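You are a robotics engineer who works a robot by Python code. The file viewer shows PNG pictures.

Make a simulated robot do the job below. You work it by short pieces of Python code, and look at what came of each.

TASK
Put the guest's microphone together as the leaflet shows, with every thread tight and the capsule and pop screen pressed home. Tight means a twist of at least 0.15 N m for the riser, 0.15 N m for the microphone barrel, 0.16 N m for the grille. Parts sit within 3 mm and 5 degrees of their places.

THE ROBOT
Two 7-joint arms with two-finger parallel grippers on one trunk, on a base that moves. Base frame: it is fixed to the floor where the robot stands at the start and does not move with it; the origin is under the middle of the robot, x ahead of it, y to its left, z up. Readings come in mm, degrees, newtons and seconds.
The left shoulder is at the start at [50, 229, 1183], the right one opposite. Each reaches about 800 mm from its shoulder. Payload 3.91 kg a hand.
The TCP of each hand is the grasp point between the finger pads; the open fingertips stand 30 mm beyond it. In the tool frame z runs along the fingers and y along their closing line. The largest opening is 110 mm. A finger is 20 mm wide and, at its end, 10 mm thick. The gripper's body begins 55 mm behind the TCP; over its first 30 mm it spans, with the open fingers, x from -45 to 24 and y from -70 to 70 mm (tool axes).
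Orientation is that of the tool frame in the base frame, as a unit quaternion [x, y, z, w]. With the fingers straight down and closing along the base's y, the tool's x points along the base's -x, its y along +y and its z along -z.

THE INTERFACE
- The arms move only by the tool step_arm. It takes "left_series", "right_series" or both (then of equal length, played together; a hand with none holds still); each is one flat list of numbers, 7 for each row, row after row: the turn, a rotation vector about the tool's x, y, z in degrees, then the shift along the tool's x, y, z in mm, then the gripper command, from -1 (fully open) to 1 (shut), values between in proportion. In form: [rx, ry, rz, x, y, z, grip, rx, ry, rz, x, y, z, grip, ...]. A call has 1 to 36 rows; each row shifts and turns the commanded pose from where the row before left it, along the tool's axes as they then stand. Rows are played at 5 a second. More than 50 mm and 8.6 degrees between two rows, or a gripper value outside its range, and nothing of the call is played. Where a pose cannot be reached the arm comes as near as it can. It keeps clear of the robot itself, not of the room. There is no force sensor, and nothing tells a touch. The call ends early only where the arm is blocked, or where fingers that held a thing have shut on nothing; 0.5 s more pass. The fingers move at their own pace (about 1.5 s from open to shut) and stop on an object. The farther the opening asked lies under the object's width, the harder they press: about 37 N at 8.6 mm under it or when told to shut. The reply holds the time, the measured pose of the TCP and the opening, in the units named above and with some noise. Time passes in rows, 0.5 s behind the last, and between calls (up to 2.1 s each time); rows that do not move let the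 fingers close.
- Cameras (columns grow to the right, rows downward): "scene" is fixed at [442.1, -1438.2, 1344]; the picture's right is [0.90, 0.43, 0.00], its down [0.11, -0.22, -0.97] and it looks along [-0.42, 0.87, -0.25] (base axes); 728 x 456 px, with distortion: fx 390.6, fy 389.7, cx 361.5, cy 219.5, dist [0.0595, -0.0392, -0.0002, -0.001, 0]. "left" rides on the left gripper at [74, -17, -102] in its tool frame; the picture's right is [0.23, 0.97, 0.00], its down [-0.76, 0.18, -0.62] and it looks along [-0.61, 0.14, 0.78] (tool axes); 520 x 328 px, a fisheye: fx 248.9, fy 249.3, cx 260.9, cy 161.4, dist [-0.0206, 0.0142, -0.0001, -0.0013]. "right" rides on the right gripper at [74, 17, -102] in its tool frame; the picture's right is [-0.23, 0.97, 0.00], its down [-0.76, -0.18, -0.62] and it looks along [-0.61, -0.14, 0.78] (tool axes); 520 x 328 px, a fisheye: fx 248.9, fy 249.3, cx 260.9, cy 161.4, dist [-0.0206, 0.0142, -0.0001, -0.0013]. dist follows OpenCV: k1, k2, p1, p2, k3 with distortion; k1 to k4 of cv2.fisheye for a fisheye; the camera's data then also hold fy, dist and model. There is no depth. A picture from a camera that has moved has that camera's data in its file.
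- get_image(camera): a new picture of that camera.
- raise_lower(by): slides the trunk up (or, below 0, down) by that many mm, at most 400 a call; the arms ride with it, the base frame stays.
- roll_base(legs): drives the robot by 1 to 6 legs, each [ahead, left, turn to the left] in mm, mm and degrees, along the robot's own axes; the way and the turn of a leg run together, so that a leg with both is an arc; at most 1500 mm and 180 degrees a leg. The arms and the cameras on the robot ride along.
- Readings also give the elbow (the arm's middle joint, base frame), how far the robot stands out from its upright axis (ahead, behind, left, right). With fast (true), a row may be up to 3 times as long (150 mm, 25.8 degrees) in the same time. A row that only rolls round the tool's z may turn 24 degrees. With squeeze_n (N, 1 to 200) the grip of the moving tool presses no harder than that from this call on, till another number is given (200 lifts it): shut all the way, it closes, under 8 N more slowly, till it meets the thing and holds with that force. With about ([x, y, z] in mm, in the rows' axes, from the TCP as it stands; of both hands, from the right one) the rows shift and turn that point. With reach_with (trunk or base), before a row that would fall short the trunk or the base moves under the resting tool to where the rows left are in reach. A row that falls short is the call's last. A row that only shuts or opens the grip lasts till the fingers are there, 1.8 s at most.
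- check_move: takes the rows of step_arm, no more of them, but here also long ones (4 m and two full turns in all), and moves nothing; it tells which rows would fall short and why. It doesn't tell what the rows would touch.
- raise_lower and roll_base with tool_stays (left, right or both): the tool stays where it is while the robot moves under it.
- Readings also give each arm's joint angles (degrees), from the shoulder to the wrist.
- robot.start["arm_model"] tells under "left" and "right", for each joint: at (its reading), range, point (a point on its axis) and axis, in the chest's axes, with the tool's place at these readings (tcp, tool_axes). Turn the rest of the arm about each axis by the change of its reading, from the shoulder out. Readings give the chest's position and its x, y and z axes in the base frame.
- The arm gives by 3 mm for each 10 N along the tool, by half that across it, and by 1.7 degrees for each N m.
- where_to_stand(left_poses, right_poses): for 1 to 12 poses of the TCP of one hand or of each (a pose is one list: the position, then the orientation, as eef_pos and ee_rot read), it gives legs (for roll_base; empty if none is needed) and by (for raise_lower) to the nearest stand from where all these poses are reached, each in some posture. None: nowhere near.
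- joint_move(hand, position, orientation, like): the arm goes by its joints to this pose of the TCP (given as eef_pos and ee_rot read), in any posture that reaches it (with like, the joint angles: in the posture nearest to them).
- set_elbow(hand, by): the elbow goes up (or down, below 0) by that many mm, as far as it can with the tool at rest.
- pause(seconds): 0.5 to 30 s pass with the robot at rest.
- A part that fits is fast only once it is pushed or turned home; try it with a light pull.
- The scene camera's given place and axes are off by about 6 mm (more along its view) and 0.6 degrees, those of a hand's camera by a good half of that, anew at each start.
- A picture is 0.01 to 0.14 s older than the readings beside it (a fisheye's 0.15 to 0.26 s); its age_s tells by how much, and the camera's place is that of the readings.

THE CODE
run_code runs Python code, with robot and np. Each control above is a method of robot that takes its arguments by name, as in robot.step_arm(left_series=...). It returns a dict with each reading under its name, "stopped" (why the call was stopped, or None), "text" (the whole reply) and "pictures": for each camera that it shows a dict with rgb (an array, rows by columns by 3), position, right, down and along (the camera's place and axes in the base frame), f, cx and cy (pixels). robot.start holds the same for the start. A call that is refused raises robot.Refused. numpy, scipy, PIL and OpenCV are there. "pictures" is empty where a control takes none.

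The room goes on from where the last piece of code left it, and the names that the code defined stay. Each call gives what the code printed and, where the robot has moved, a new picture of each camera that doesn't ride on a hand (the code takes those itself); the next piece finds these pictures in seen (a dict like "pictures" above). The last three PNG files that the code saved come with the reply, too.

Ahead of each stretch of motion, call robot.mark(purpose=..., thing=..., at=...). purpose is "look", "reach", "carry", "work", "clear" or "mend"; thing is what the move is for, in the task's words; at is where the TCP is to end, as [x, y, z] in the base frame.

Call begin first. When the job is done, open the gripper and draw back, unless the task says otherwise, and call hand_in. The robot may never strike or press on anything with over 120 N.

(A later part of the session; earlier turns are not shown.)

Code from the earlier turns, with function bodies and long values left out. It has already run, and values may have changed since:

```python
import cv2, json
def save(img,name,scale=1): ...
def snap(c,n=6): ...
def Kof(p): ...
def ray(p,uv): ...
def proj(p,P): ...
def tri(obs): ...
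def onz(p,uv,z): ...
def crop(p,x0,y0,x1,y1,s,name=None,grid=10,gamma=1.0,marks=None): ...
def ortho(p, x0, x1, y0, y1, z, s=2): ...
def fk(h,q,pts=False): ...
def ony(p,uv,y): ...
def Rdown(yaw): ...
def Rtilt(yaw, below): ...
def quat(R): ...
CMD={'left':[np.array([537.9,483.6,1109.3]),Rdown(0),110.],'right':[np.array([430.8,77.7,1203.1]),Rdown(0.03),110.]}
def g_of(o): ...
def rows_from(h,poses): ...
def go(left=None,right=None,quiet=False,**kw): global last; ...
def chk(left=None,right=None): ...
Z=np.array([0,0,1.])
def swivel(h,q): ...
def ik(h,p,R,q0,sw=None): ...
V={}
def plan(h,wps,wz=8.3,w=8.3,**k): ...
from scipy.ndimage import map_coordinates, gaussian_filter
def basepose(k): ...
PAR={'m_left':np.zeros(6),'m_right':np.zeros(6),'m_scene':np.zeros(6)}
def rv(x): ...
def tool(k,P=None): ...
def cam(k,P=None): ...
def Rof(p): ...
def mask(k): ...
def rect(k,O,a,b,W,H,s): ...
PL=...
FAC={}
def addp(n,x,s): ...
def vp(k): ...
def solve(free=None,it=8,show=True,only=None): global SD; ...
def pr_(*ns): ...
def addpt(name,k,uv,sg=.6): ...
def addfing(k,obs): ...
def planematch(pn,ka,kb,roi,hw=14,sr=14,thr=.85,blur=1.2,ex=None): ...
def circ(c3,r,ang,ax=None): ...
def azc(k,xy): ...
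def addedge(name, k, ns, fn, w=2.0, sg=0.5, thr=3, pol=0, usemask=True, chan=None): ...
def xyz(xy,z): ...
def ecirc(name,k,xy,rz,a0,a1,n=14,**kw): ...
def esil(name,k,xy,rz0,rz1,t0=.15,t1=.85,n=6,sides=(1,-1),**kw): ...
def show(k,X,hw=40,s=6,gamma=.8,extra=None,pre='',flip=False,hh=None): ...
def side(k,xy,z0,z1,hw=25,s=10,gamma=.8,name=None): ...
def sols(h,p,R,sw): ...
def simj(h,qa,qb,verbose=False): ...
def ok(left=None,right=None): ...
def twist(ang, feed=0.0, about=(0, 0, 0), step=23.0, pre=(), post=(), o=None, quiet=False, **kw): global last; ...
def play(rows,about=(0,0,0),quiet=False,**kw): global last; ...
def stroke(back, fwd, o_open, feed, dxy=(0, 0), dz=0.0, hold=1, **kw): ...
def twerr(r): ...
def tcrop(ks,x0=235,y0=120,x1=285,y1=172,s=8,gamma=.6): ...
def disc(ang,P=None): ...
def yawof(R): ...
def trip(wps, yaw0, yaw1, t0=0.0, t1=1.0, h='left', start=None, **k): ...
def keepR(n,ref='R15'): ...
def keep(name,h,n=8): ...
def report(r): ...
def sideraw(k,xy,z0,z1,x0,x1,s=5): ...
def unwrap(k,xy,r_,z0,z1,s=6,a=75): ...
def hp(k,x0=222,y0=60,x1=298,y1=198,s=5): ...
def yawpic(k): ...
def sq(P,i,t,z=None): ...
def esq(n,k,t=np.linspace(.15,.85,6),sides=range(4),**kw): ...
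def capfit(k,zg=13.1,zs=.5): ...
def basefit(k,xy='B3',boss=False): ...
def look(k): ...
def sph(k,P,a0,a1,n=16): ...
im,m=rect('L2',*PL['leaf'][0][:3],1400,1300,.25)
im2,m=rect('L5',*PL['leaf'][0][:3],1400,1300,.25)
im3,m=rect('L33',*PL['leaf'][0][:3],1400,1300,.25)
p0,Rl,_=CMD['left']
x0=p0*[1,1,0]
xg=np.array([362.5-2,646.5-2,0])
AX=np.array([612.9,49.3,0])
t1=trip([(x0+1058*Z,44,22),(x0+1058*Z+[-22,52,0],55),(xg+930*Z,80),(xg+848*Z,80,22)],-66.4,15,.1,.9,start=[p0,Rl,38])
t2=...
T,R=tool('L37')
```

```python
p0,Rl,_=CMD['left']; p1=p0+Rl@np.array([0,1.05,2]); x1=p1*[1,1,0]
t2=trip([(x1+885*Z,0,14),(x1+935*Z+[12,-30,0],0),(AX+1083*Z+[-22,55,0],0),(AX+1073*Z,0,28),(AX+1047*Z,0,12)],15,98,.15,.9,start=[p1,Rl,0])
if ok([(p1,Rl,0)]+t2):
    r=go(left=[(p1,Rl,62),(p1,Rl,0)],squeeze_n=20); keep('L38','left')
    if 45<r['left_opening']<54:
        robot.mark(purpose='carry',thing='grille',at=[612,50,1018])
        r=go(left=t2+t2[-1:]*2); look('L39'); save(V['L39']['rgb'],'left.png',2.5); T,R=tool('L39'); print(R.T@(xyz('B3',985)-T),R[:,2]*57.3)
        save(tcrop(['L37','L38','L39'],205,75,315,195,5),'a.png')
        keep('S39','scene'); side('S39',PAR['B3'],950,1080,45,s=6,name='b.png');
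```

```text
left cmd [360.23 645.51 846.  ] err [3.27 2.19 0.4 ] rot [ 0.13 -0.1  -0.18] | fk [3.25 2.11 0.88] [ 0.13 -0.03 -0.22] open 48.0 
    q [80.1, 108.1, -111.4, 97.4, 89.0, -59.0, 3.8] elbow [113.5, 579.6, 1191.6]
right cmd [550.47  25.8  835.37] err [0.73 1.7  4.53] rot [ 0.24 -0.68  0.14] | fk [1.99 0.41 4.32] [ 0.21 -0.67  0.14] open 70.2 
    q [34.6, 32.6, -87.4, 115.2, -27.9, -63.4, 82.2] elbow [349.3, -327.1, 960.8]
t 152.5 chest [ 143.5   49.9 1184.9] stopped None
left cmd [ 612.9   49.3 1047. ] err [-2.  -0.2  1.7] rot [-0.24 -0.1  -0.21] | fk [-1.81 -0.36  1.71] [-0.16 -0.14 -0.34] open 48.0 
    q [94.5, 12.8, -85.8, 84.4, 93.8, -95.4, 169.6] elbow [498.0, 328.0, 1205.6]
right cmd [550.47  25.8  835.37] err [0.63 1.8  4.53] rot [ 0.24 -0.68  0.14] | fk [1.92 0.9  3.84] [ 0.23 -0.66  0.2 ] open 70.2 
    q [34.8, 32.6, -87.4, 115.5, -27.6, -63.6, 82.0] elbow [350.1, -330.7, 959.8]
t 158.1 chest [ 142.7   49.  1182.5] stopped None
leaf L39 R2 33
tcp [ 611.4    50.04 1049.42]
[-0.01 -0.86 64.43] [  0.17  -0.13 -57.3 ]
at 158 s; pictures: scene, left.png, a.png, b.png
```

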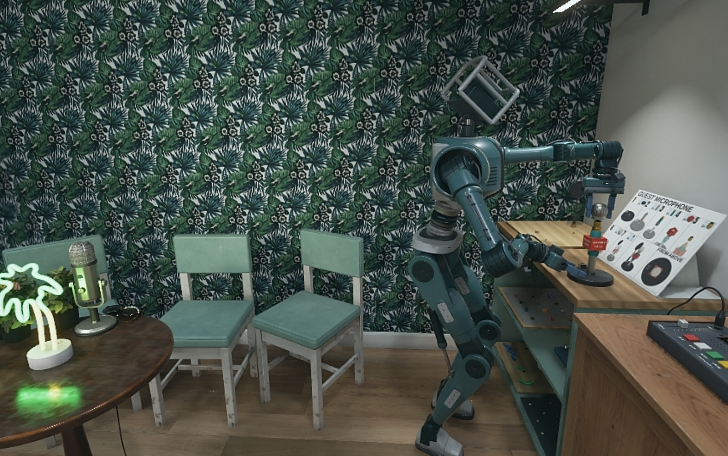

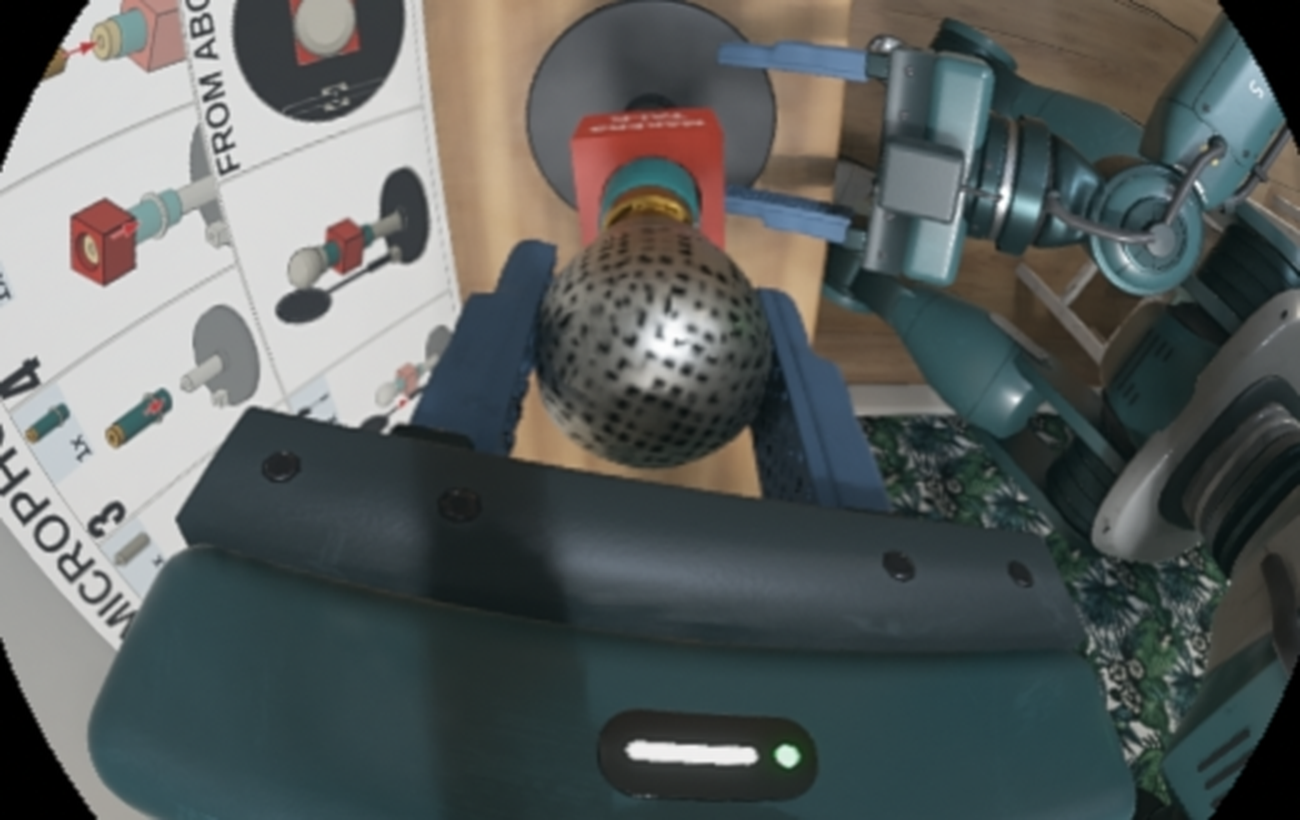

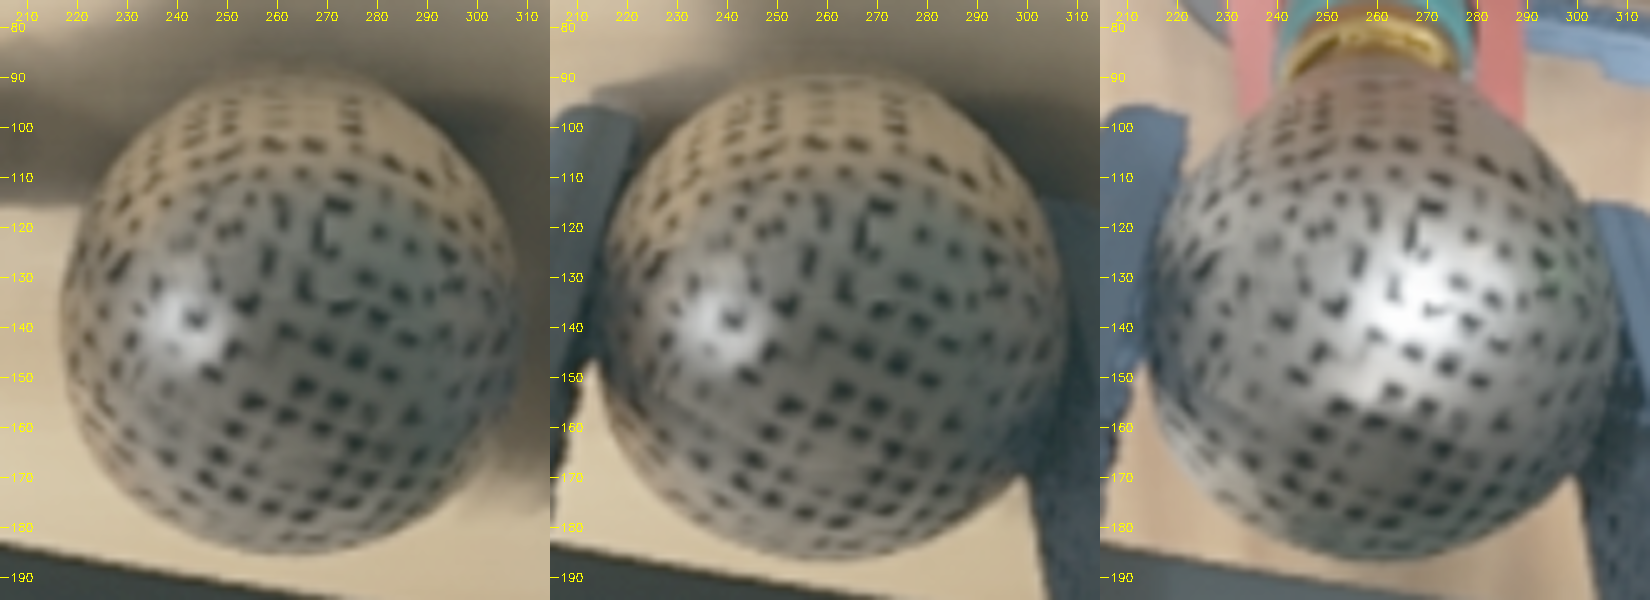

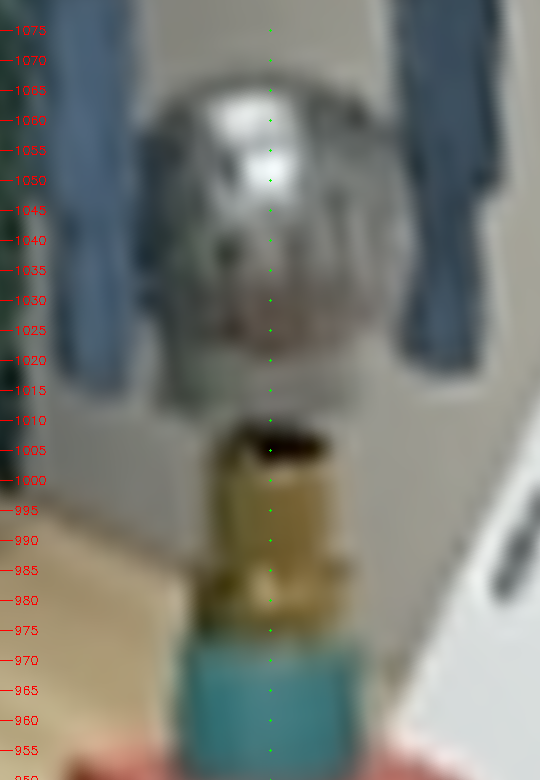

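```python
def grfit(k,zg=3.9,zs=.4,a0=35,a1=150):
    T,R=tool(k); n='G'+k; addp(n,np.r_[T+R@[0,0,zg],24.27],[3,3,zs,.03])
    for w in (3,1.5):
        addedge('Gh',k,[n],lambda:sph(k,PAR[n],a0,a1,24),w=w,usemask=False); solve([n],show=False,it=4)
    print(k,PAR[n],'in tool',R.T@(PAR[n][:3]-T),'off axis',PAR[n][:2]-PAR['B3'])
vp('L38'); grfit('L37',5.7); grfit('L38'); grfit('L39')
k='L39'; addp('FA2',PAR['FA'],[.1,.1,.3,1,.1,.1])
for w in (3,1.5):
    esq('FA2',k,w=w,sides=[2]); esq('FA2',k,w=w,sides=[3],t=np.linspace(.1,.6,6),usemask=False); esq('FA2',k,w=w,sides=[1],t=np.linspace(.4,.9,6),usemask=False); solve(['FA2','v_'+k],show=False,it=3)
pr_('FA2'); grfit(k); T,R=tool(k); print(T)
save(show(k,xyz('B3',1010),60,7,hh=75,gamma=.7,extra=[circ(xyz('B3',985),13.8,np.arange(0,360,10)),circ(T+R@[0,0,36.3],18,np.arange(180,360,10))]),'a.png')
```

```text
L37 [362.27 648.36 842.95  24.28] in tool [0.6  1.09 5.5 ] off axis [-250.17  598.34]
L38 [362.19 647.09 843.19  24.28] in tool [ 1.39 -0.12  3.53] off axis [-250.26  597.07]
L39 [ 611.4    48.66 1045.71   24.28] in tool [1.36 0.19 3.72] off axis [-1.05 -1.36]
FA2 [611.9   49.8  951.55  24.18  25.05  25.  ] +- [0.09 0.1  0.29 0.58 0.08 0.1 ]
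L39 [ 611.37   48.79 1045.58   24.27] in tool [1.35 0.2  3.73] off axis [-1.08 -1.23]
[ 611.37   50.16 1049.3 ]
at 158 s; pictures: a.png
```

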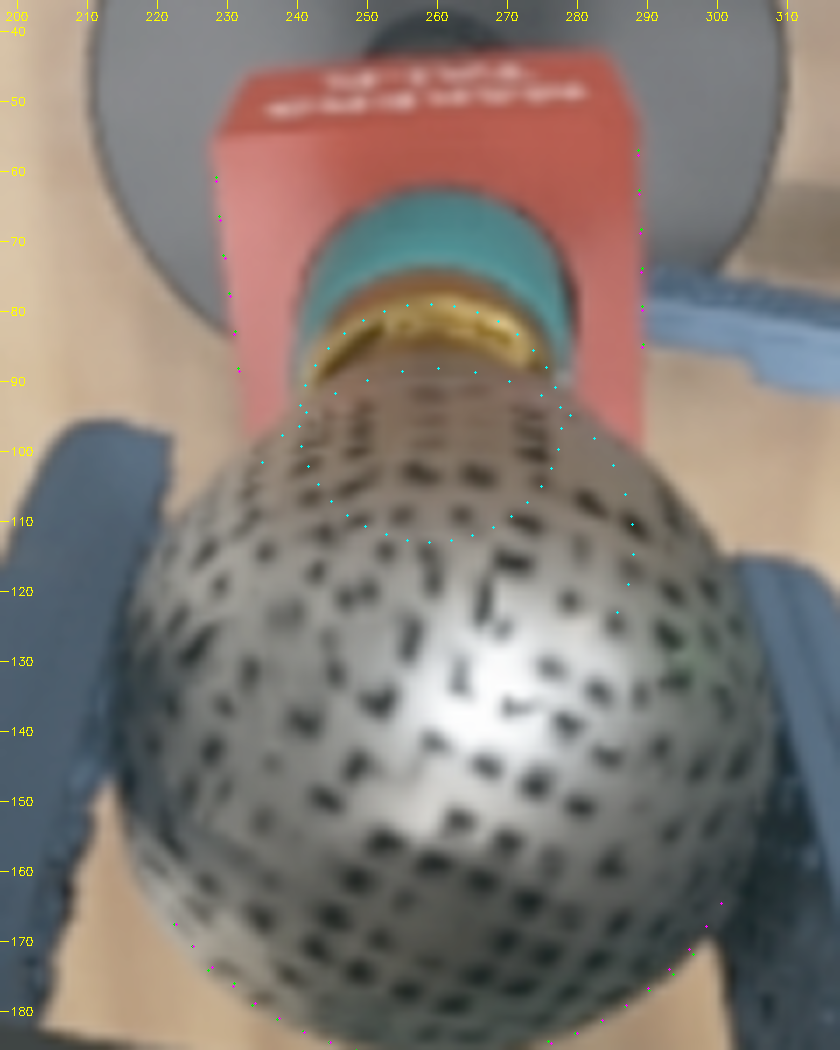

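```python
p0,Rl,_=CMD['left']; p1=p0+[.9,.75,0]
r=go(left=[(p1-d*Z,Rl,0) for d in (3,9,16,22,26,29,31.5,33.5,33.5)]); look('L40'); grfit('L40')
keep('S40','scene'); save(np.hstack([show('L40',xyz('B3',990),55,6,hh=65,gamma=.7,extra=[circ(xyz('B3',975),15.8,np.arange(0,360,10))]),side('S40',PAR['B3'],930,1060,45,s=6)]),'a.png')
```

```text
left cmd [ 613.8    50.05 1013.5 ] err [-1.1   1.15  1.  ] rot [-0.16 -0.01 -0.21] | fk [-0.85  0.49  1.29] [-0.1   0.01 -0.26] open 48.0 
    q [92.2, 13.2, -88.6, 84.8, 92.0, -92.0, 169.4] elbow [498.3, 327.5, 1194.5]
right cmd [550.47  25.8  835.37] err [0.33 1.9  4.53] rot [ 0.24 -0.68  0.14] | fk [2.15 0.4  3.92] [ 0.28 -0.66  0.09] open 70.2 
    q [34.9, 32.7, -87.3, 115.8, -27.4, -63.8, 81.9] elbow [350.8, -329.4, 957.9]
t 160.1 chest [ 143.2   49.9 1180.8] stopped None
leaf L40 R2 29
tcp [ 612.48   51.06 1015.41]
L40 [ 612.4    49.62 1011.69   24.27] in tool [1.41 0.27 3.73] off axis [-0.04 -0.4 ]
at 160 s; pictures: scene, a.png
```

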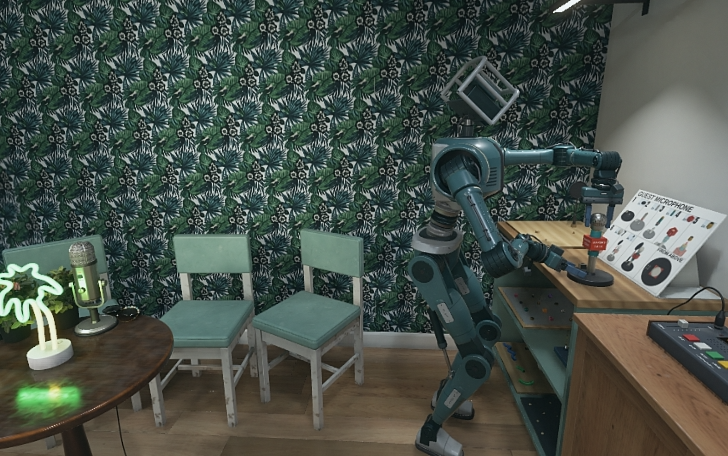

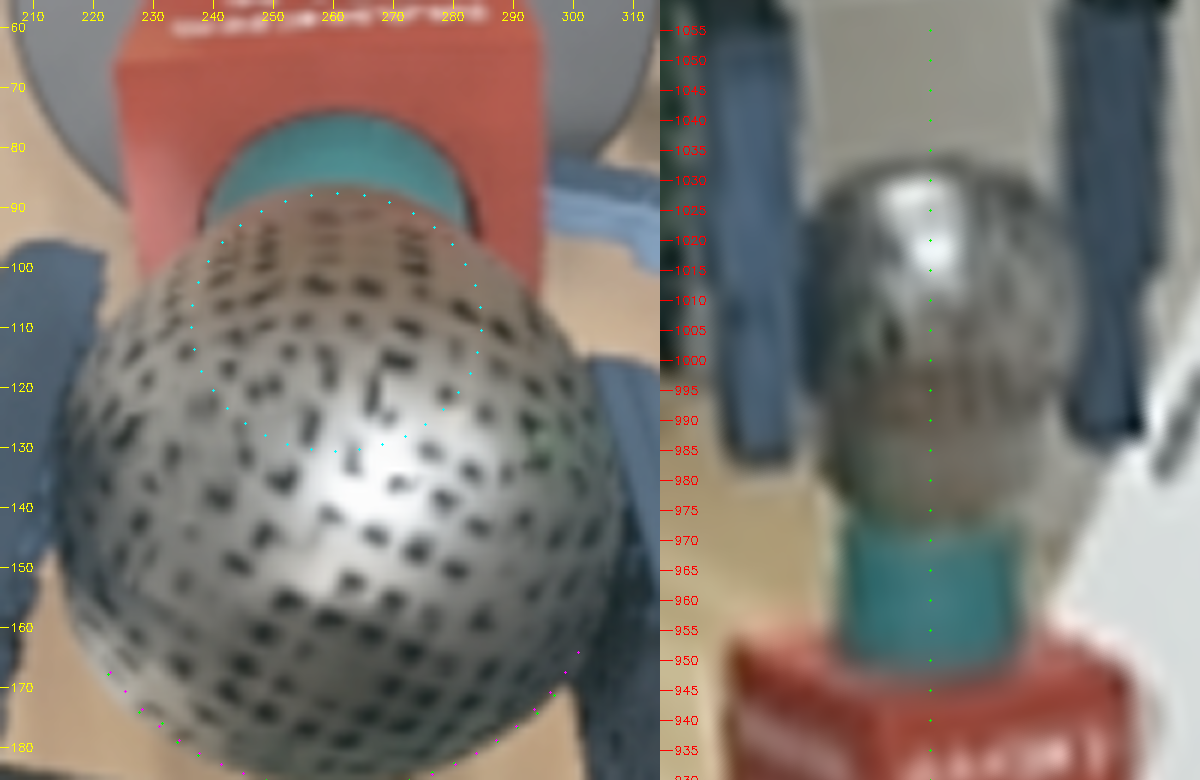

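```python
robot.mark(purpose='work',thing='grille',at=[612,50,1012])
r=play([[0,0,0,0,0,1.5,1],[0,0,0,0,0,1.2,1]],squeeze_n=17)
AB=(1.0,0,0)
r=twist(330,1.0,AB,step=23.9,post=[(-2.2,0),(-1.6,0),(0,0)]); look('L41'); grfit('L41',zs=1.5)
save(tcrop(['L40','L41'],205,55,315,195,6,gamma=.8),'a.png')
```

```text
left cmd [ 613.8    50.05 1010.8 ] err [-1.1   1.15  3.7 ] rot [ 0.09 -0.08 -0.3 ] | fk [-0.37  0.67  4.11] [-0.1   0.01 -0.26] open 48.0 
    q [92.2, 13.2, -88.6, 84.7, 92.0, -92.0, 169.3] elbow [499.8, 329.0, 1193.5]
right cmd [550.47  25.8  835.37] err [1.43 1.6  4.53] rot [ 0.24 -0.68  0.14] | fk [2.15 0.4  4.02] [ 0.28 -0.66  0.09] open 70.2 
    q [34.9, 32.7, -87.3, 115.8, -27.4, -63.8, 81.9] elbow [350.8, -329.4, 957.9]
t 160.7 chest [ 142.8   50.  1180.9] stopped None
["left joints allow a turn about the tool's z of: [340.0, 0.0]"]
left cmd [ 613.32   49.85 1013.6 ] err [-1.82  0.35 -0.  ] rot [ 0.    0.   -0.31] | fk [-1.51  0.54  0.62] [ 0.07  0.12 -0.26] open 48.0 
    q [91.3, 13.1, -87.4, 84.9, 91.1, -93.1, -160.4] elbow [500.4, 330.3, 1187.9]
right cmd [550.47  25.8  835.37] err [1.53 1.8  4.53] rot [ 0.24 -0.68  0.14] | fk [1.6  0.89 4.87] [ 0.29 -0.64  0.16] open 70.2 
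    q [35.0, 32.7, -87.3, 116.1, -27.2, -64.0, 81.7] elbow [351.2, -328.5, 958.7]
t 164.2 chest [ 143.6   48.6 1180.2] stopped None
["left joints allow a turn about the tool's z of: [10.0, -330.0]"]
leaf L41 R2 29
tcp [ 612.     50.42 1014.42]
L41 [ 614.39   47.88 1013.03   24.28] in tool [ 3.48 -0.33  1.39] off axis [ 1.94 -2.14]
at 164 s; pictures: scene, a.png
```

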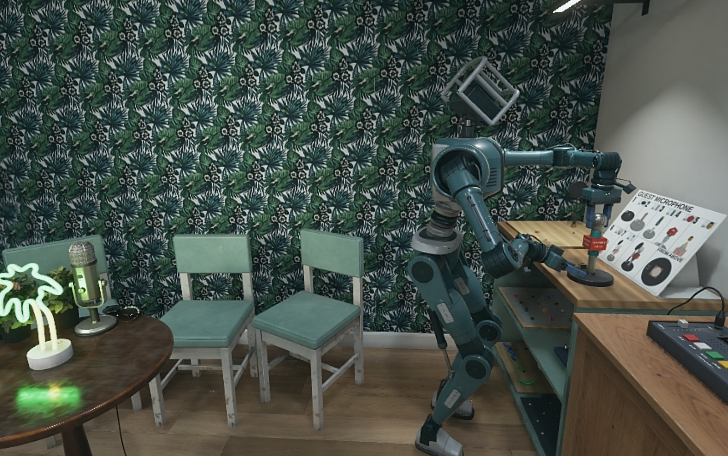

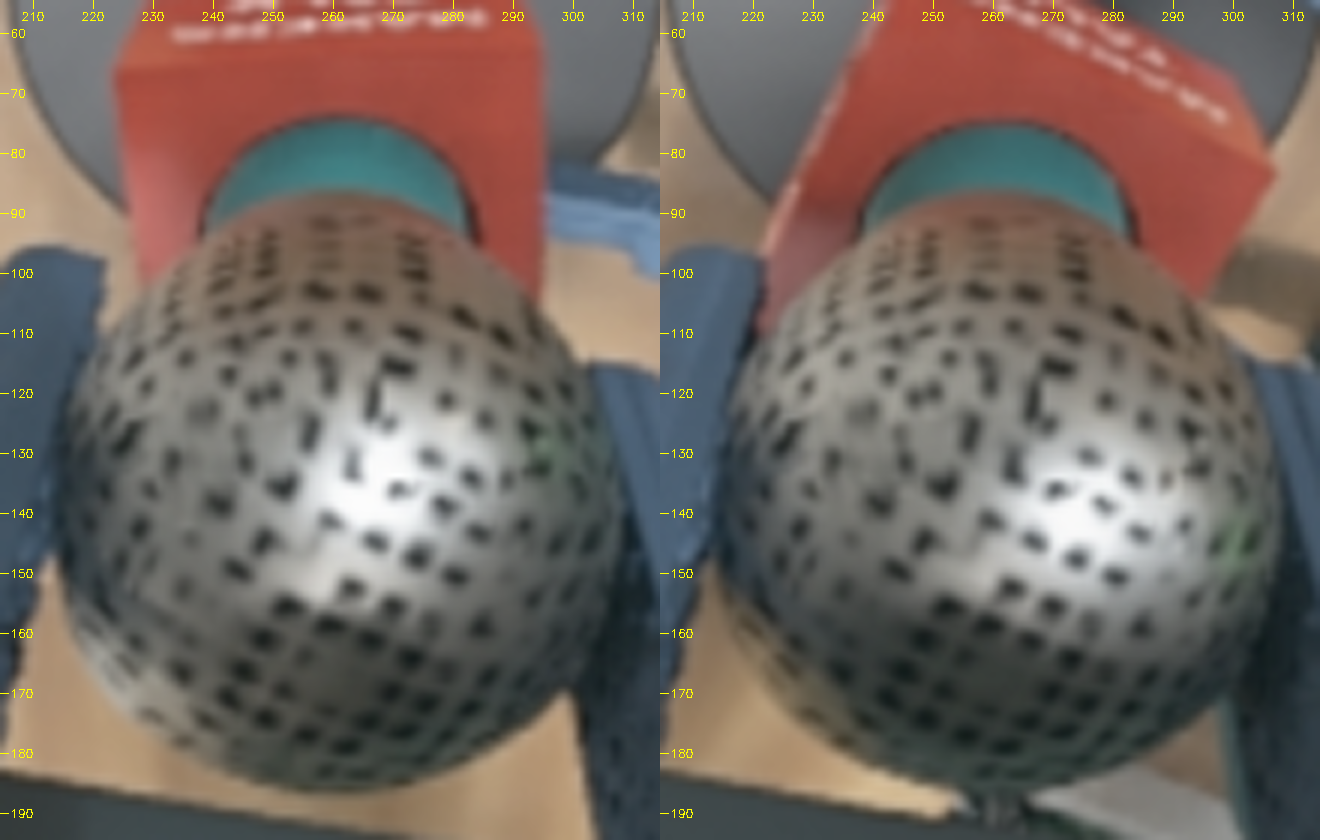

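```python
def mesh(k,zc):
    c_=cam(k); A,E=np.meshgrid(np.radians(np.arange(0,360,1.)),np.radians(np.arange(80,25,-1.))); N=np.stack([np.cos(E)*np.cos(A),np.cos(E)*np.sin(A),np.sin(E)],-1)
    X=np.r_[612.4,50,zc]+N*[24.3,24.3,22.5]; uv=proj(c_,X).astype(np.float32); g=np.log(c_['rgb'].astype(np.float32).mean(2)+10); g=gaussian_filter(g,.8)-gaussian_filter(g,3)
    v=c_['position']-X; v/=np.linalg.norm(v,axis=2)[...,None]; w=((v*N).sum(2)>.45)*np.cos(E)
    return cv2.remap(g,uv[...,0],uv[...,1],cv2.INTER_LINEAR),w
def meshturn(ka,za,kb,zb):
    (a,wa),(b,wb)=mesh(ka,za),mesh(kb,zb); sc=[]
    for s in range(360):
        a2,w=np.roll(a,-s,1),np.sqrt(np.roll(wa,-s,1)*wb); sc.append((a2*b*w).sum()/np.sqrt((a2**2*w).sum()*(b**2*w).sum()))
    sc=np.array(sc); i=sc.argmax(); s2=sc.copy(); s2[(np.arange(-8,9)+i)%360]=-1; print('turned clockwise by',i,'score',sc[i].round(2),'next',s2.argmax(),s2.max().round(2)); return i
meshturn('L40',1011.7,'L41',1010.8)
d=(CMD['left'][1]@np.array(AB))[:2]+[0,.2]
r=stroke(330,330,60,1.1,d,-.8,squeeze_n=15); look('L42'); tn=meshturn('L41',1010.8,'L42',1009.9)
save(tcrop(['L41','L42'],205,55,315,195,6,gamma=.8),'a.png')
```

```text
turned clockwise by 331 score 0.79 next 165 0.3
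left cmd [ 613.94   49.26 1011.7 ] err [-1.44  0.74  1.8 ] rot [ 0.    0.   -0.57] | fk [-1.48  0.06  0.94] [ 0.01  0.11 -0.49] open 48.1 
    q [89.9, 12.9, -86.7, 84.7, 89.7, -93.3, -160.7] elbow [499.6, 329.5, 1185.7]
right cmd [550.47  25.8  835.37] err [1.73 1.4  4.53] rot [ 0.24 -0.68  0.14] | fk [2.05 0.49 5.06] [ 0.23 -0.65  0.13] open 70.2 
    q [34.5, 32.6, -87.2, 115.3, -27.8, -63.4, 82.0] elbow [349.6, -327.0, 961.8]
t 172.1 chest [ 143.7   49.  1185. ] stopped None
["left joints allow a turn about the tool's z of: [10.0, -330.0]"]
leaf L42 R2 26
tcp [ 612.27   49.73 1013.41]
turned clockwise by 57 score 0.37 next 164 0.34
at 172 s; pictures: scene, a.png
```

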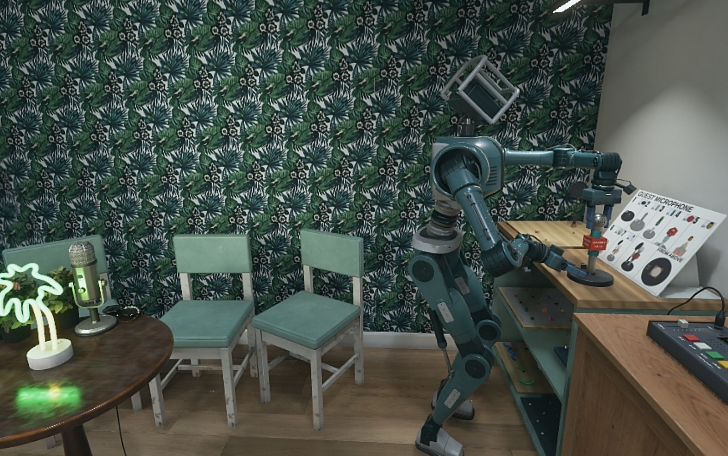

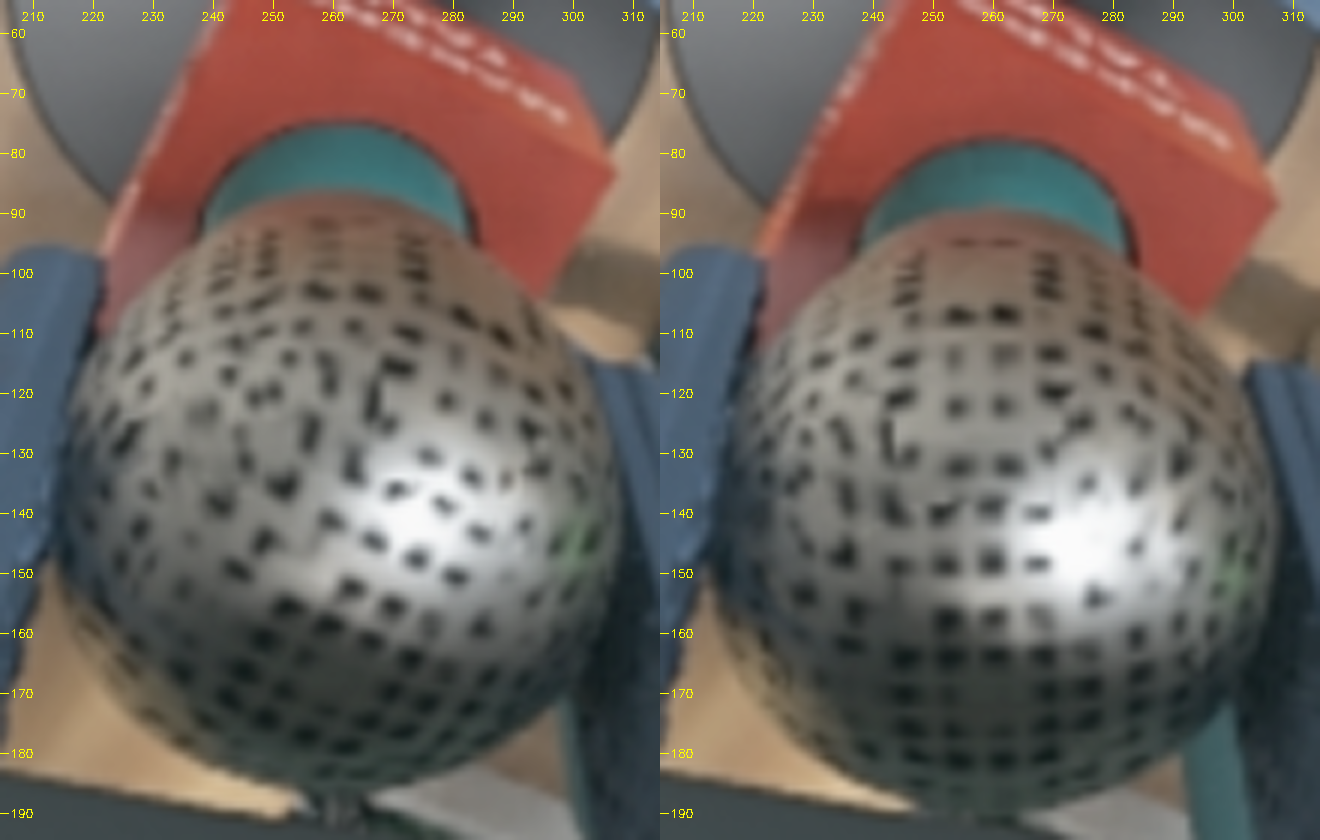

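```python
def mt(ka,za,kb,zb):
    (a,wa),(b,wb)=mesh(ka,za),mesh(kb,zb); F=lambda x:np.fft.rfft(x,axis=1); C=lambda x,y:np.fft.irfft((F(x)*np.conj(F(y))).sum(0),360)
    return C(a*wa,b*wb)/np.sqrt(C(a*a*wa,wb)*C(wa,b*b*wb))
def meshturn(ka,kb):
    best=max(((sc.max(),za,dz,sc.argmax()) for za in np.arange(1002,1013,.5) for dz in np.arange(-2.4,1.3,.4) for sc in [mt(ka,za,kb,za+dz)])); print('score,z,dz,turn',np.array(best)); return best[3]
tn=meshturn('L41','L42')
if abs(tn-330)<5:
    r=stroke(330,330,60,1.05,(0,0),0); look('L43'); tn=meshturn('L42','L43')
    save(tcrop(['L42','L43'],205,55,315,195,6,gamma=.8),'a.png')
```

```text
score,z,dz,turn [   0.84 1010.5     1.2   327.  ]
left cmd [ 613.94   49.26 1010.65] err [-1.54  0.84 -0.55] rot [-0.15 -0.05 -0.57] | fk [-1.04  0.71  1.29] [-0.13  0.03 -0.51] open 48.1 
    q [90.4, 13.1, -87.2, 84.8, 90.2, -92.8, -160.8] elbow [498.2, 329.5, 1184.9]
right cmd [550.47  25.8  835.37] err [1.73 1.4  4.53] rot [ 0.24 -0.68  0.14] | fk [1.38 0.98 4.76] [ 0.25 -0.53  0.19] open 70.2 
    q [34.6, 32.6, -87.2, 115.6, -27.5, -63.6, 81.8] elbow [350.2, -331.7, 958.9]
t 180.0 chest [ 143.9   49.3 1183.4] stopped None
["left joints allow a turn about the tool's z of: [10.0, -330.0]"]
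leaf L43 R2 3
tcp [ 612.27   50.18 1010.64]
score,z,dz,turn [   0.88 1012.     -2.4   331.  ]
at 180 s; pictures: scene, a.png
```

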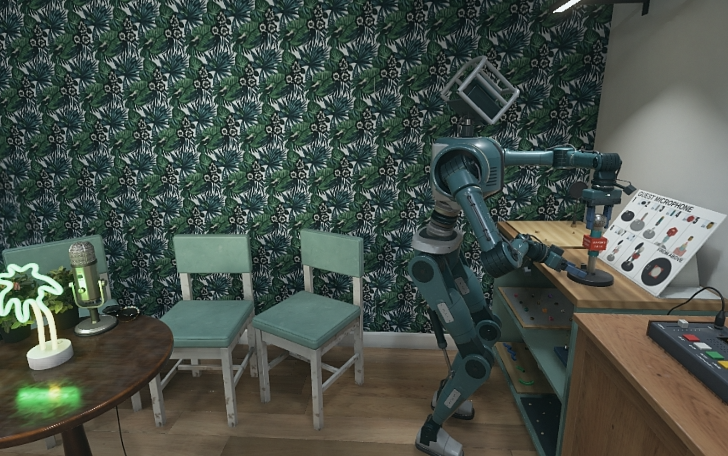

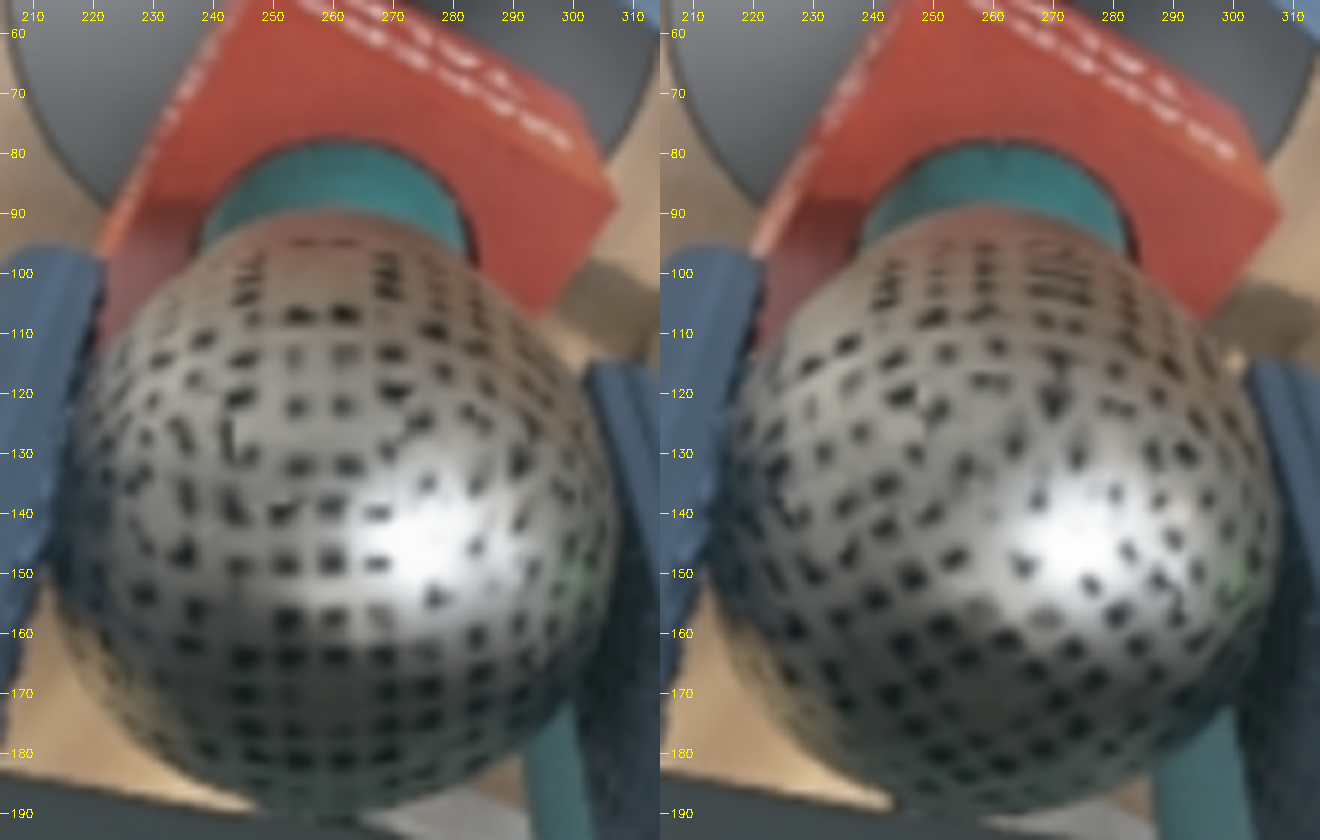

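```python
def meshturn(ka,kb):
    best=max(((sc.max(),za,dz,sc.argmax()) for za in np.arange(1005,1014,1.) for dz in np.arange(-3.6,3.3,.4) for sc in [mt(ka,za,kb,za+dz)])); print('score,z,dz,turn',np.array(best)); return best[3]
r=stroke(330,238,60,.75,(0,0),0); look('L44'); tn=meshturn('L43','L44')
save(tcrop(['L43','L44'],205,55,315,195,6,gamma=.8),'a.png')
```

```text
left cmd [ 613.94   49.26 1009.9 ] err [-1.74 -0.36  0.  ] rot [ 0.07  0.15 -0.38] | fk [-1.59  0.2  -1.29] [ 0.02  0.28 -0.4 ] open 48.1 
    q [90.0, 12.9, -87.2, 84.6, 90.0, -92.9, -68.7] elbow [502.5, 326.5, 1181.2]
right cmd [550.47  25.8  835.37] err [1.73 1.4  4.53] rot [ 0.24 -0.68  0.14] | fk [1.56 0.86 3.32] [ 0.24 -0.59  0.23] open 70.2 
    q [34.5, 32.6, -87.2, 115.4, -27.7, -63.4, 81.9] elbow [347.0, -331.0, 960.9]
t 187.2 chest [ 144.    48.8 1183. ] stopped None
["left joints allow a turn about the tool's z of: [100.0, -240.0]"]
leaf L44 R2 1
tcp [ 612.7    49.77 1010.04]
score,z,dz,turn [   0.87 1008.     -0.4   238.  ]
at 187 s; pictures: scene, a.png
```

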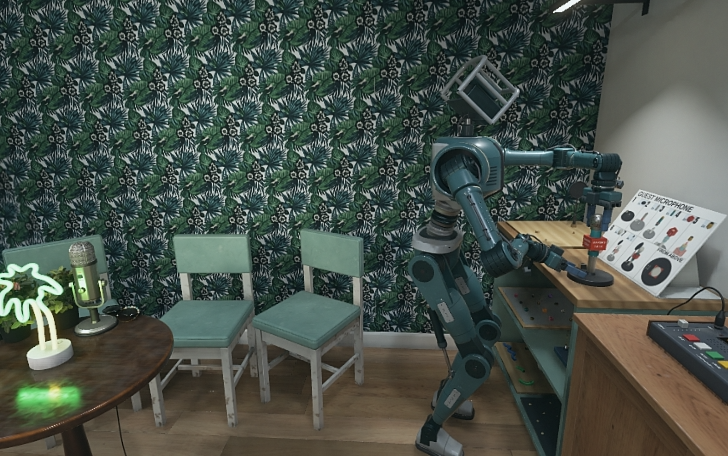

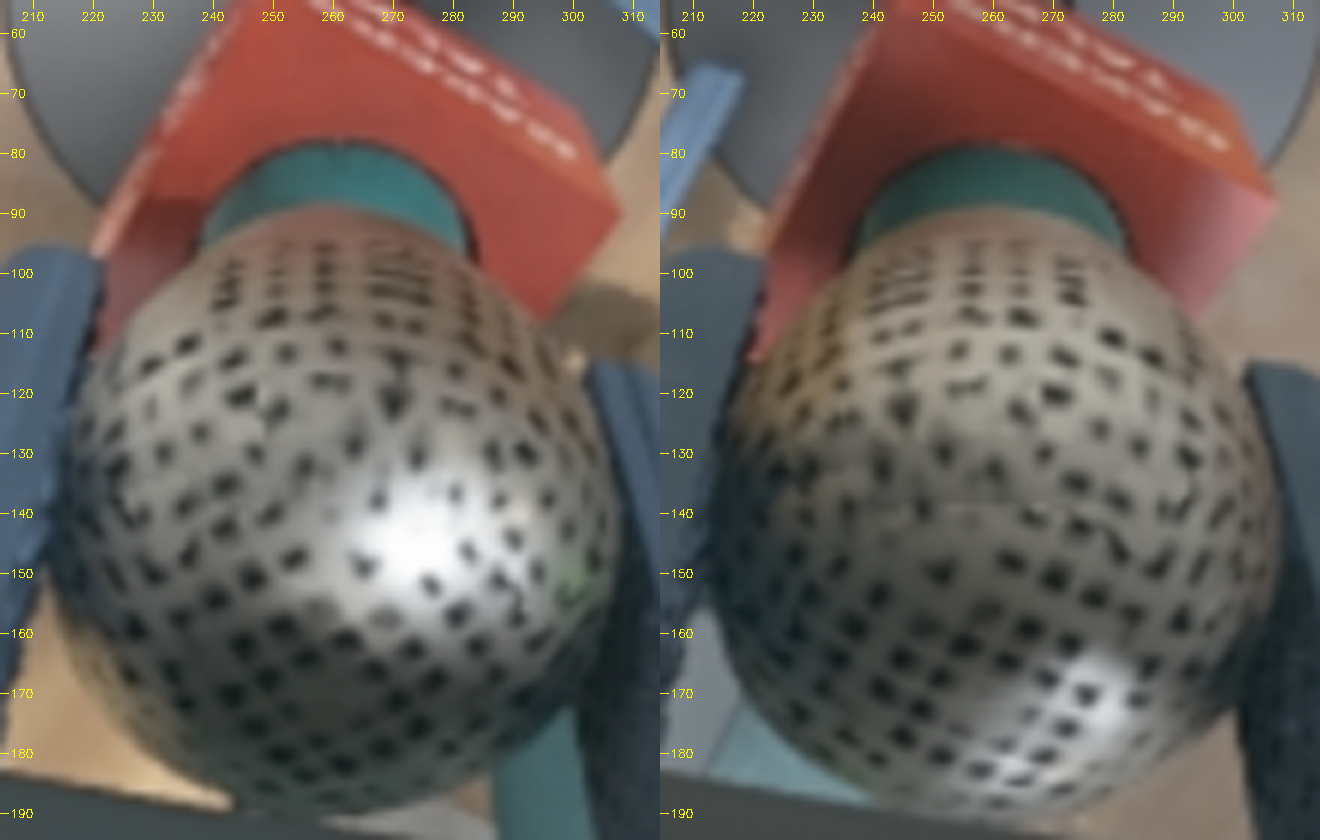

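```python
r=play([[0,0,a,0,0,a/330,1] for a in (23,23,23,15,8)]+[[0,0,0,0,0,0,1]]); look('L45'); tn=meshturn('L44','L45')
save(tcrop(['L44','L45'],205,55,315,195,6,gamma=.8),'a.png')
```

```text
left cmd [ 613.94   49.26 1009.62] err [-1.64  0.04 -0.02] rot [ 0.    0.   -0.62] | fk [-1.3   0.86  1.51] [-0.06  0.12 -0.62] open 48.1 
    q [90.4, 13.1, -87.6, 84.8, 90.3, -92.5, -160.9] elbow [500.4, 329.7, 1186.4]
right cmd [550.47  25.8  835.37] err [1.83 1.3  4.53] rot [ 0.24 -0.68  0.14] | fk [1.75 0.77 5.84] [ 0.25 -0.58  0.16] open 70.2 
    q [34.5, 32.6, -87.1, 115.5, -27.6, -63.5, 81.8] elbow [350.6, -330.3, 960.5]
t 188.6 chest [ 142.5   48.8 1184.8] stopped None
["left joints allow a turn about the tool's z of: [10.0, -330.0]"]
leaf L45 R2 14
tcp [ 611.69   50.39 1010.74]
score,z,dz,turn [   0.88 1005.      2.     89.  ]
at 189 s; pictures: scene, a.png
```

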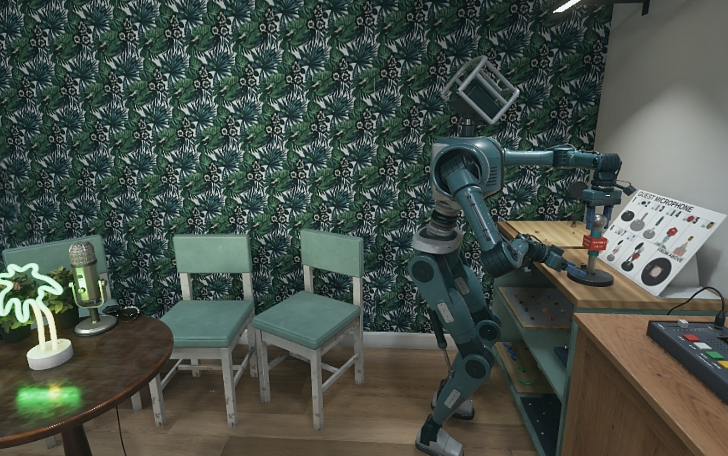

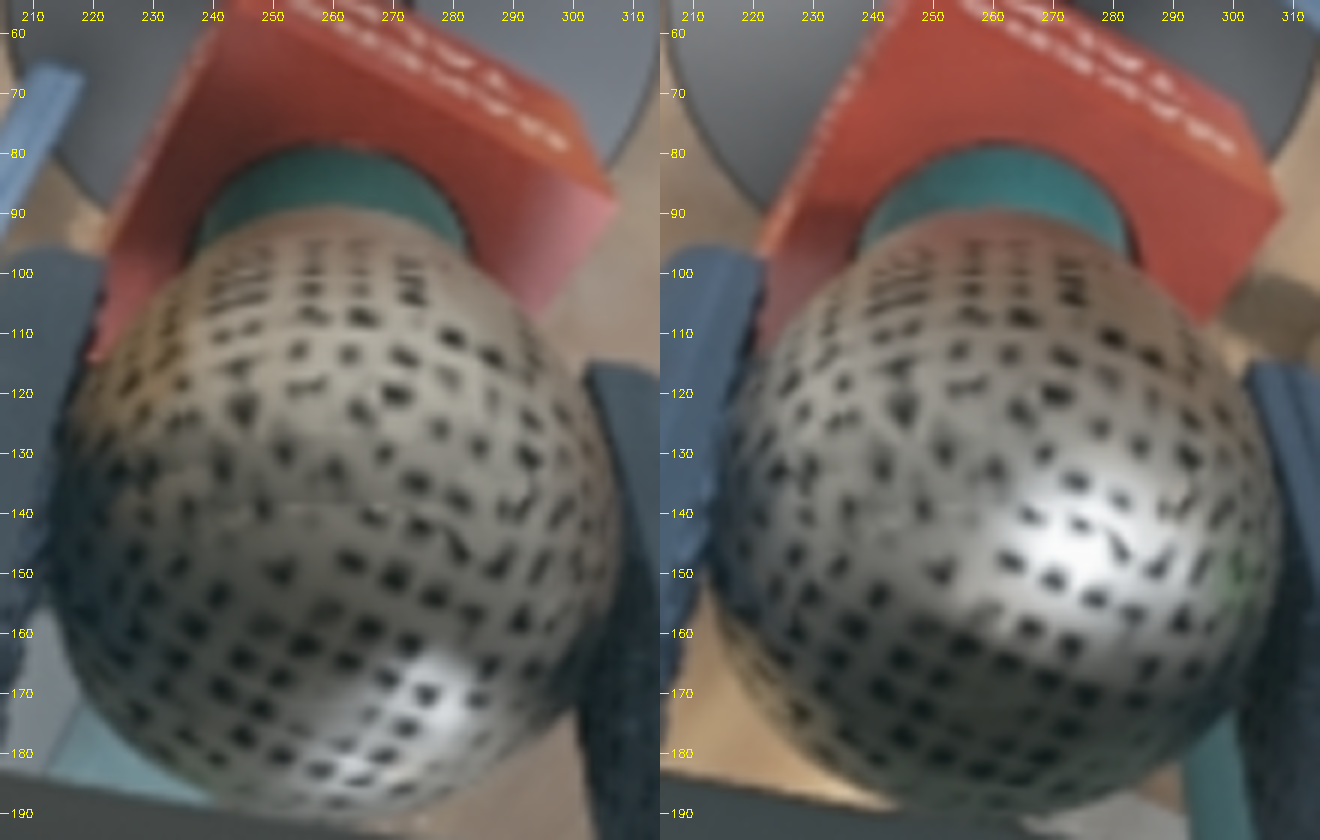

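```python
def band(k):
    im=V[k]['rgb'].astype(float); t=(im[...,1]-im[...,0])/(im.sum(2)+30); o=[]
    for x in range(252,269):
        c_=t[66:96,x]; i=c_.argmax(); ys=np.arange(66,96)
        h1=(c_[i]+c_[:4].mean())/2; h2=(c_[i]+c_[-4:].mean())/2
        a=max(j for j in range(i) if c_[j]<h1); b=min(j for j in range(i,30) if c_[j]<h2)
        o.append((ys[a]+(h1-c_[a])/(c_[a+1]-c_[a]),ys[b-1]+(c_[b-1]-h2)/(c_[b-1]-c_[b])))
    a,b=np.mean(o,0); c_=cam(k); D=np.linalg.norm(c_['position'][:2]-tool(k)[0][:2])
    def zz(v,r_): d=ray(c_,(260.5,v)); return c_['position'][2]+d[2]/np.hypot(d[0],d[1])*(D-r_)
    print(k,round(a,2),round(b,2),'rim above flag top',round(zz(b,18.5)-zz(a,15.9),2))
for k in ['L40','L41','L42','L43','L44','L45']: band(k)
for k,v in (('L33',80.7),('L34',86.3),('L31',149),('L39',73.7)):
    c_=cam(k); D=np.linalg.norm(c_['position'][:2]-PAR['B3']); d=ray(c_,(260.5,v)); print(k,'shoulder z',c_['position'][2]+d[2]/np.hypot(d[0],d[1])*(D-14))
```

```text
L40 74.89 86.37 rim above flag top 30.14
L41 75.62 86.24 rim above flag top 27.97
L42 78.54 89.42 rim above flag top 27.02
L43 78.68 88.82 rim above flag top 25.86
L44 79.27 88.87 rim above flag top 24.52
L45 79.29 89.37 rim above flag top 25.33
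L33 shoulder z 973.1153296260338
L34 shoulder z 973.3569715361751
L31 shoulder z 974.2817277042924
L39 shoulder z 973.4755194841397
at 189 s; pictures: none, as the robot has not moved
```

```python
r=stroke(330,330,60,.95,(0,0),0); look('L46'); tn=meshturn('L45','L46'); band('L46')
save(tcrop(['L45','L46'],205,55,315,195,6,gamma=.8),'a.png')
```

```text
left cmd [ 613.94   49.26 1008.67] err [-1.54  1.04 -0.67] rot [-0.05 -0.1  -0.21] | fk [-1.19 -0.01  0.73] [-0.14  0.01 -0.28] open 48.1 
    q [89.8, 13.0, -87.1, 84.8, 89.6, -92.7, -160.5] elbow [502.6, 328.9, 1185.2]
right cmd [550.47  25.8  835.37] err [1.93 1.3  4.53] rot [ 0.24 -0.68  0.14] | fk [2.09 0.83 6.84] [ 0.28 -0.69  0.13] open 70.2 
    q [34.6, 32.6, -87.1, 115.6, -27.6, -63.6, 81.8] elbow [350.6, -330.3, 960.5]
t 196.5 chest [ 142.5   48.9 1184.7] stopped None
["left joints allow a turn about the tool's z of: [10.0, -330.0]"]
leaf L46 R2 30
tcp [ 613.08   49.6  1008.07]
score,z,dz,turn [   0.72 1010.     -2.4   124.  ]
L46 80.79 90.89 rim above flag top 24.81
at 197 s; pictures: scene, a.png
```

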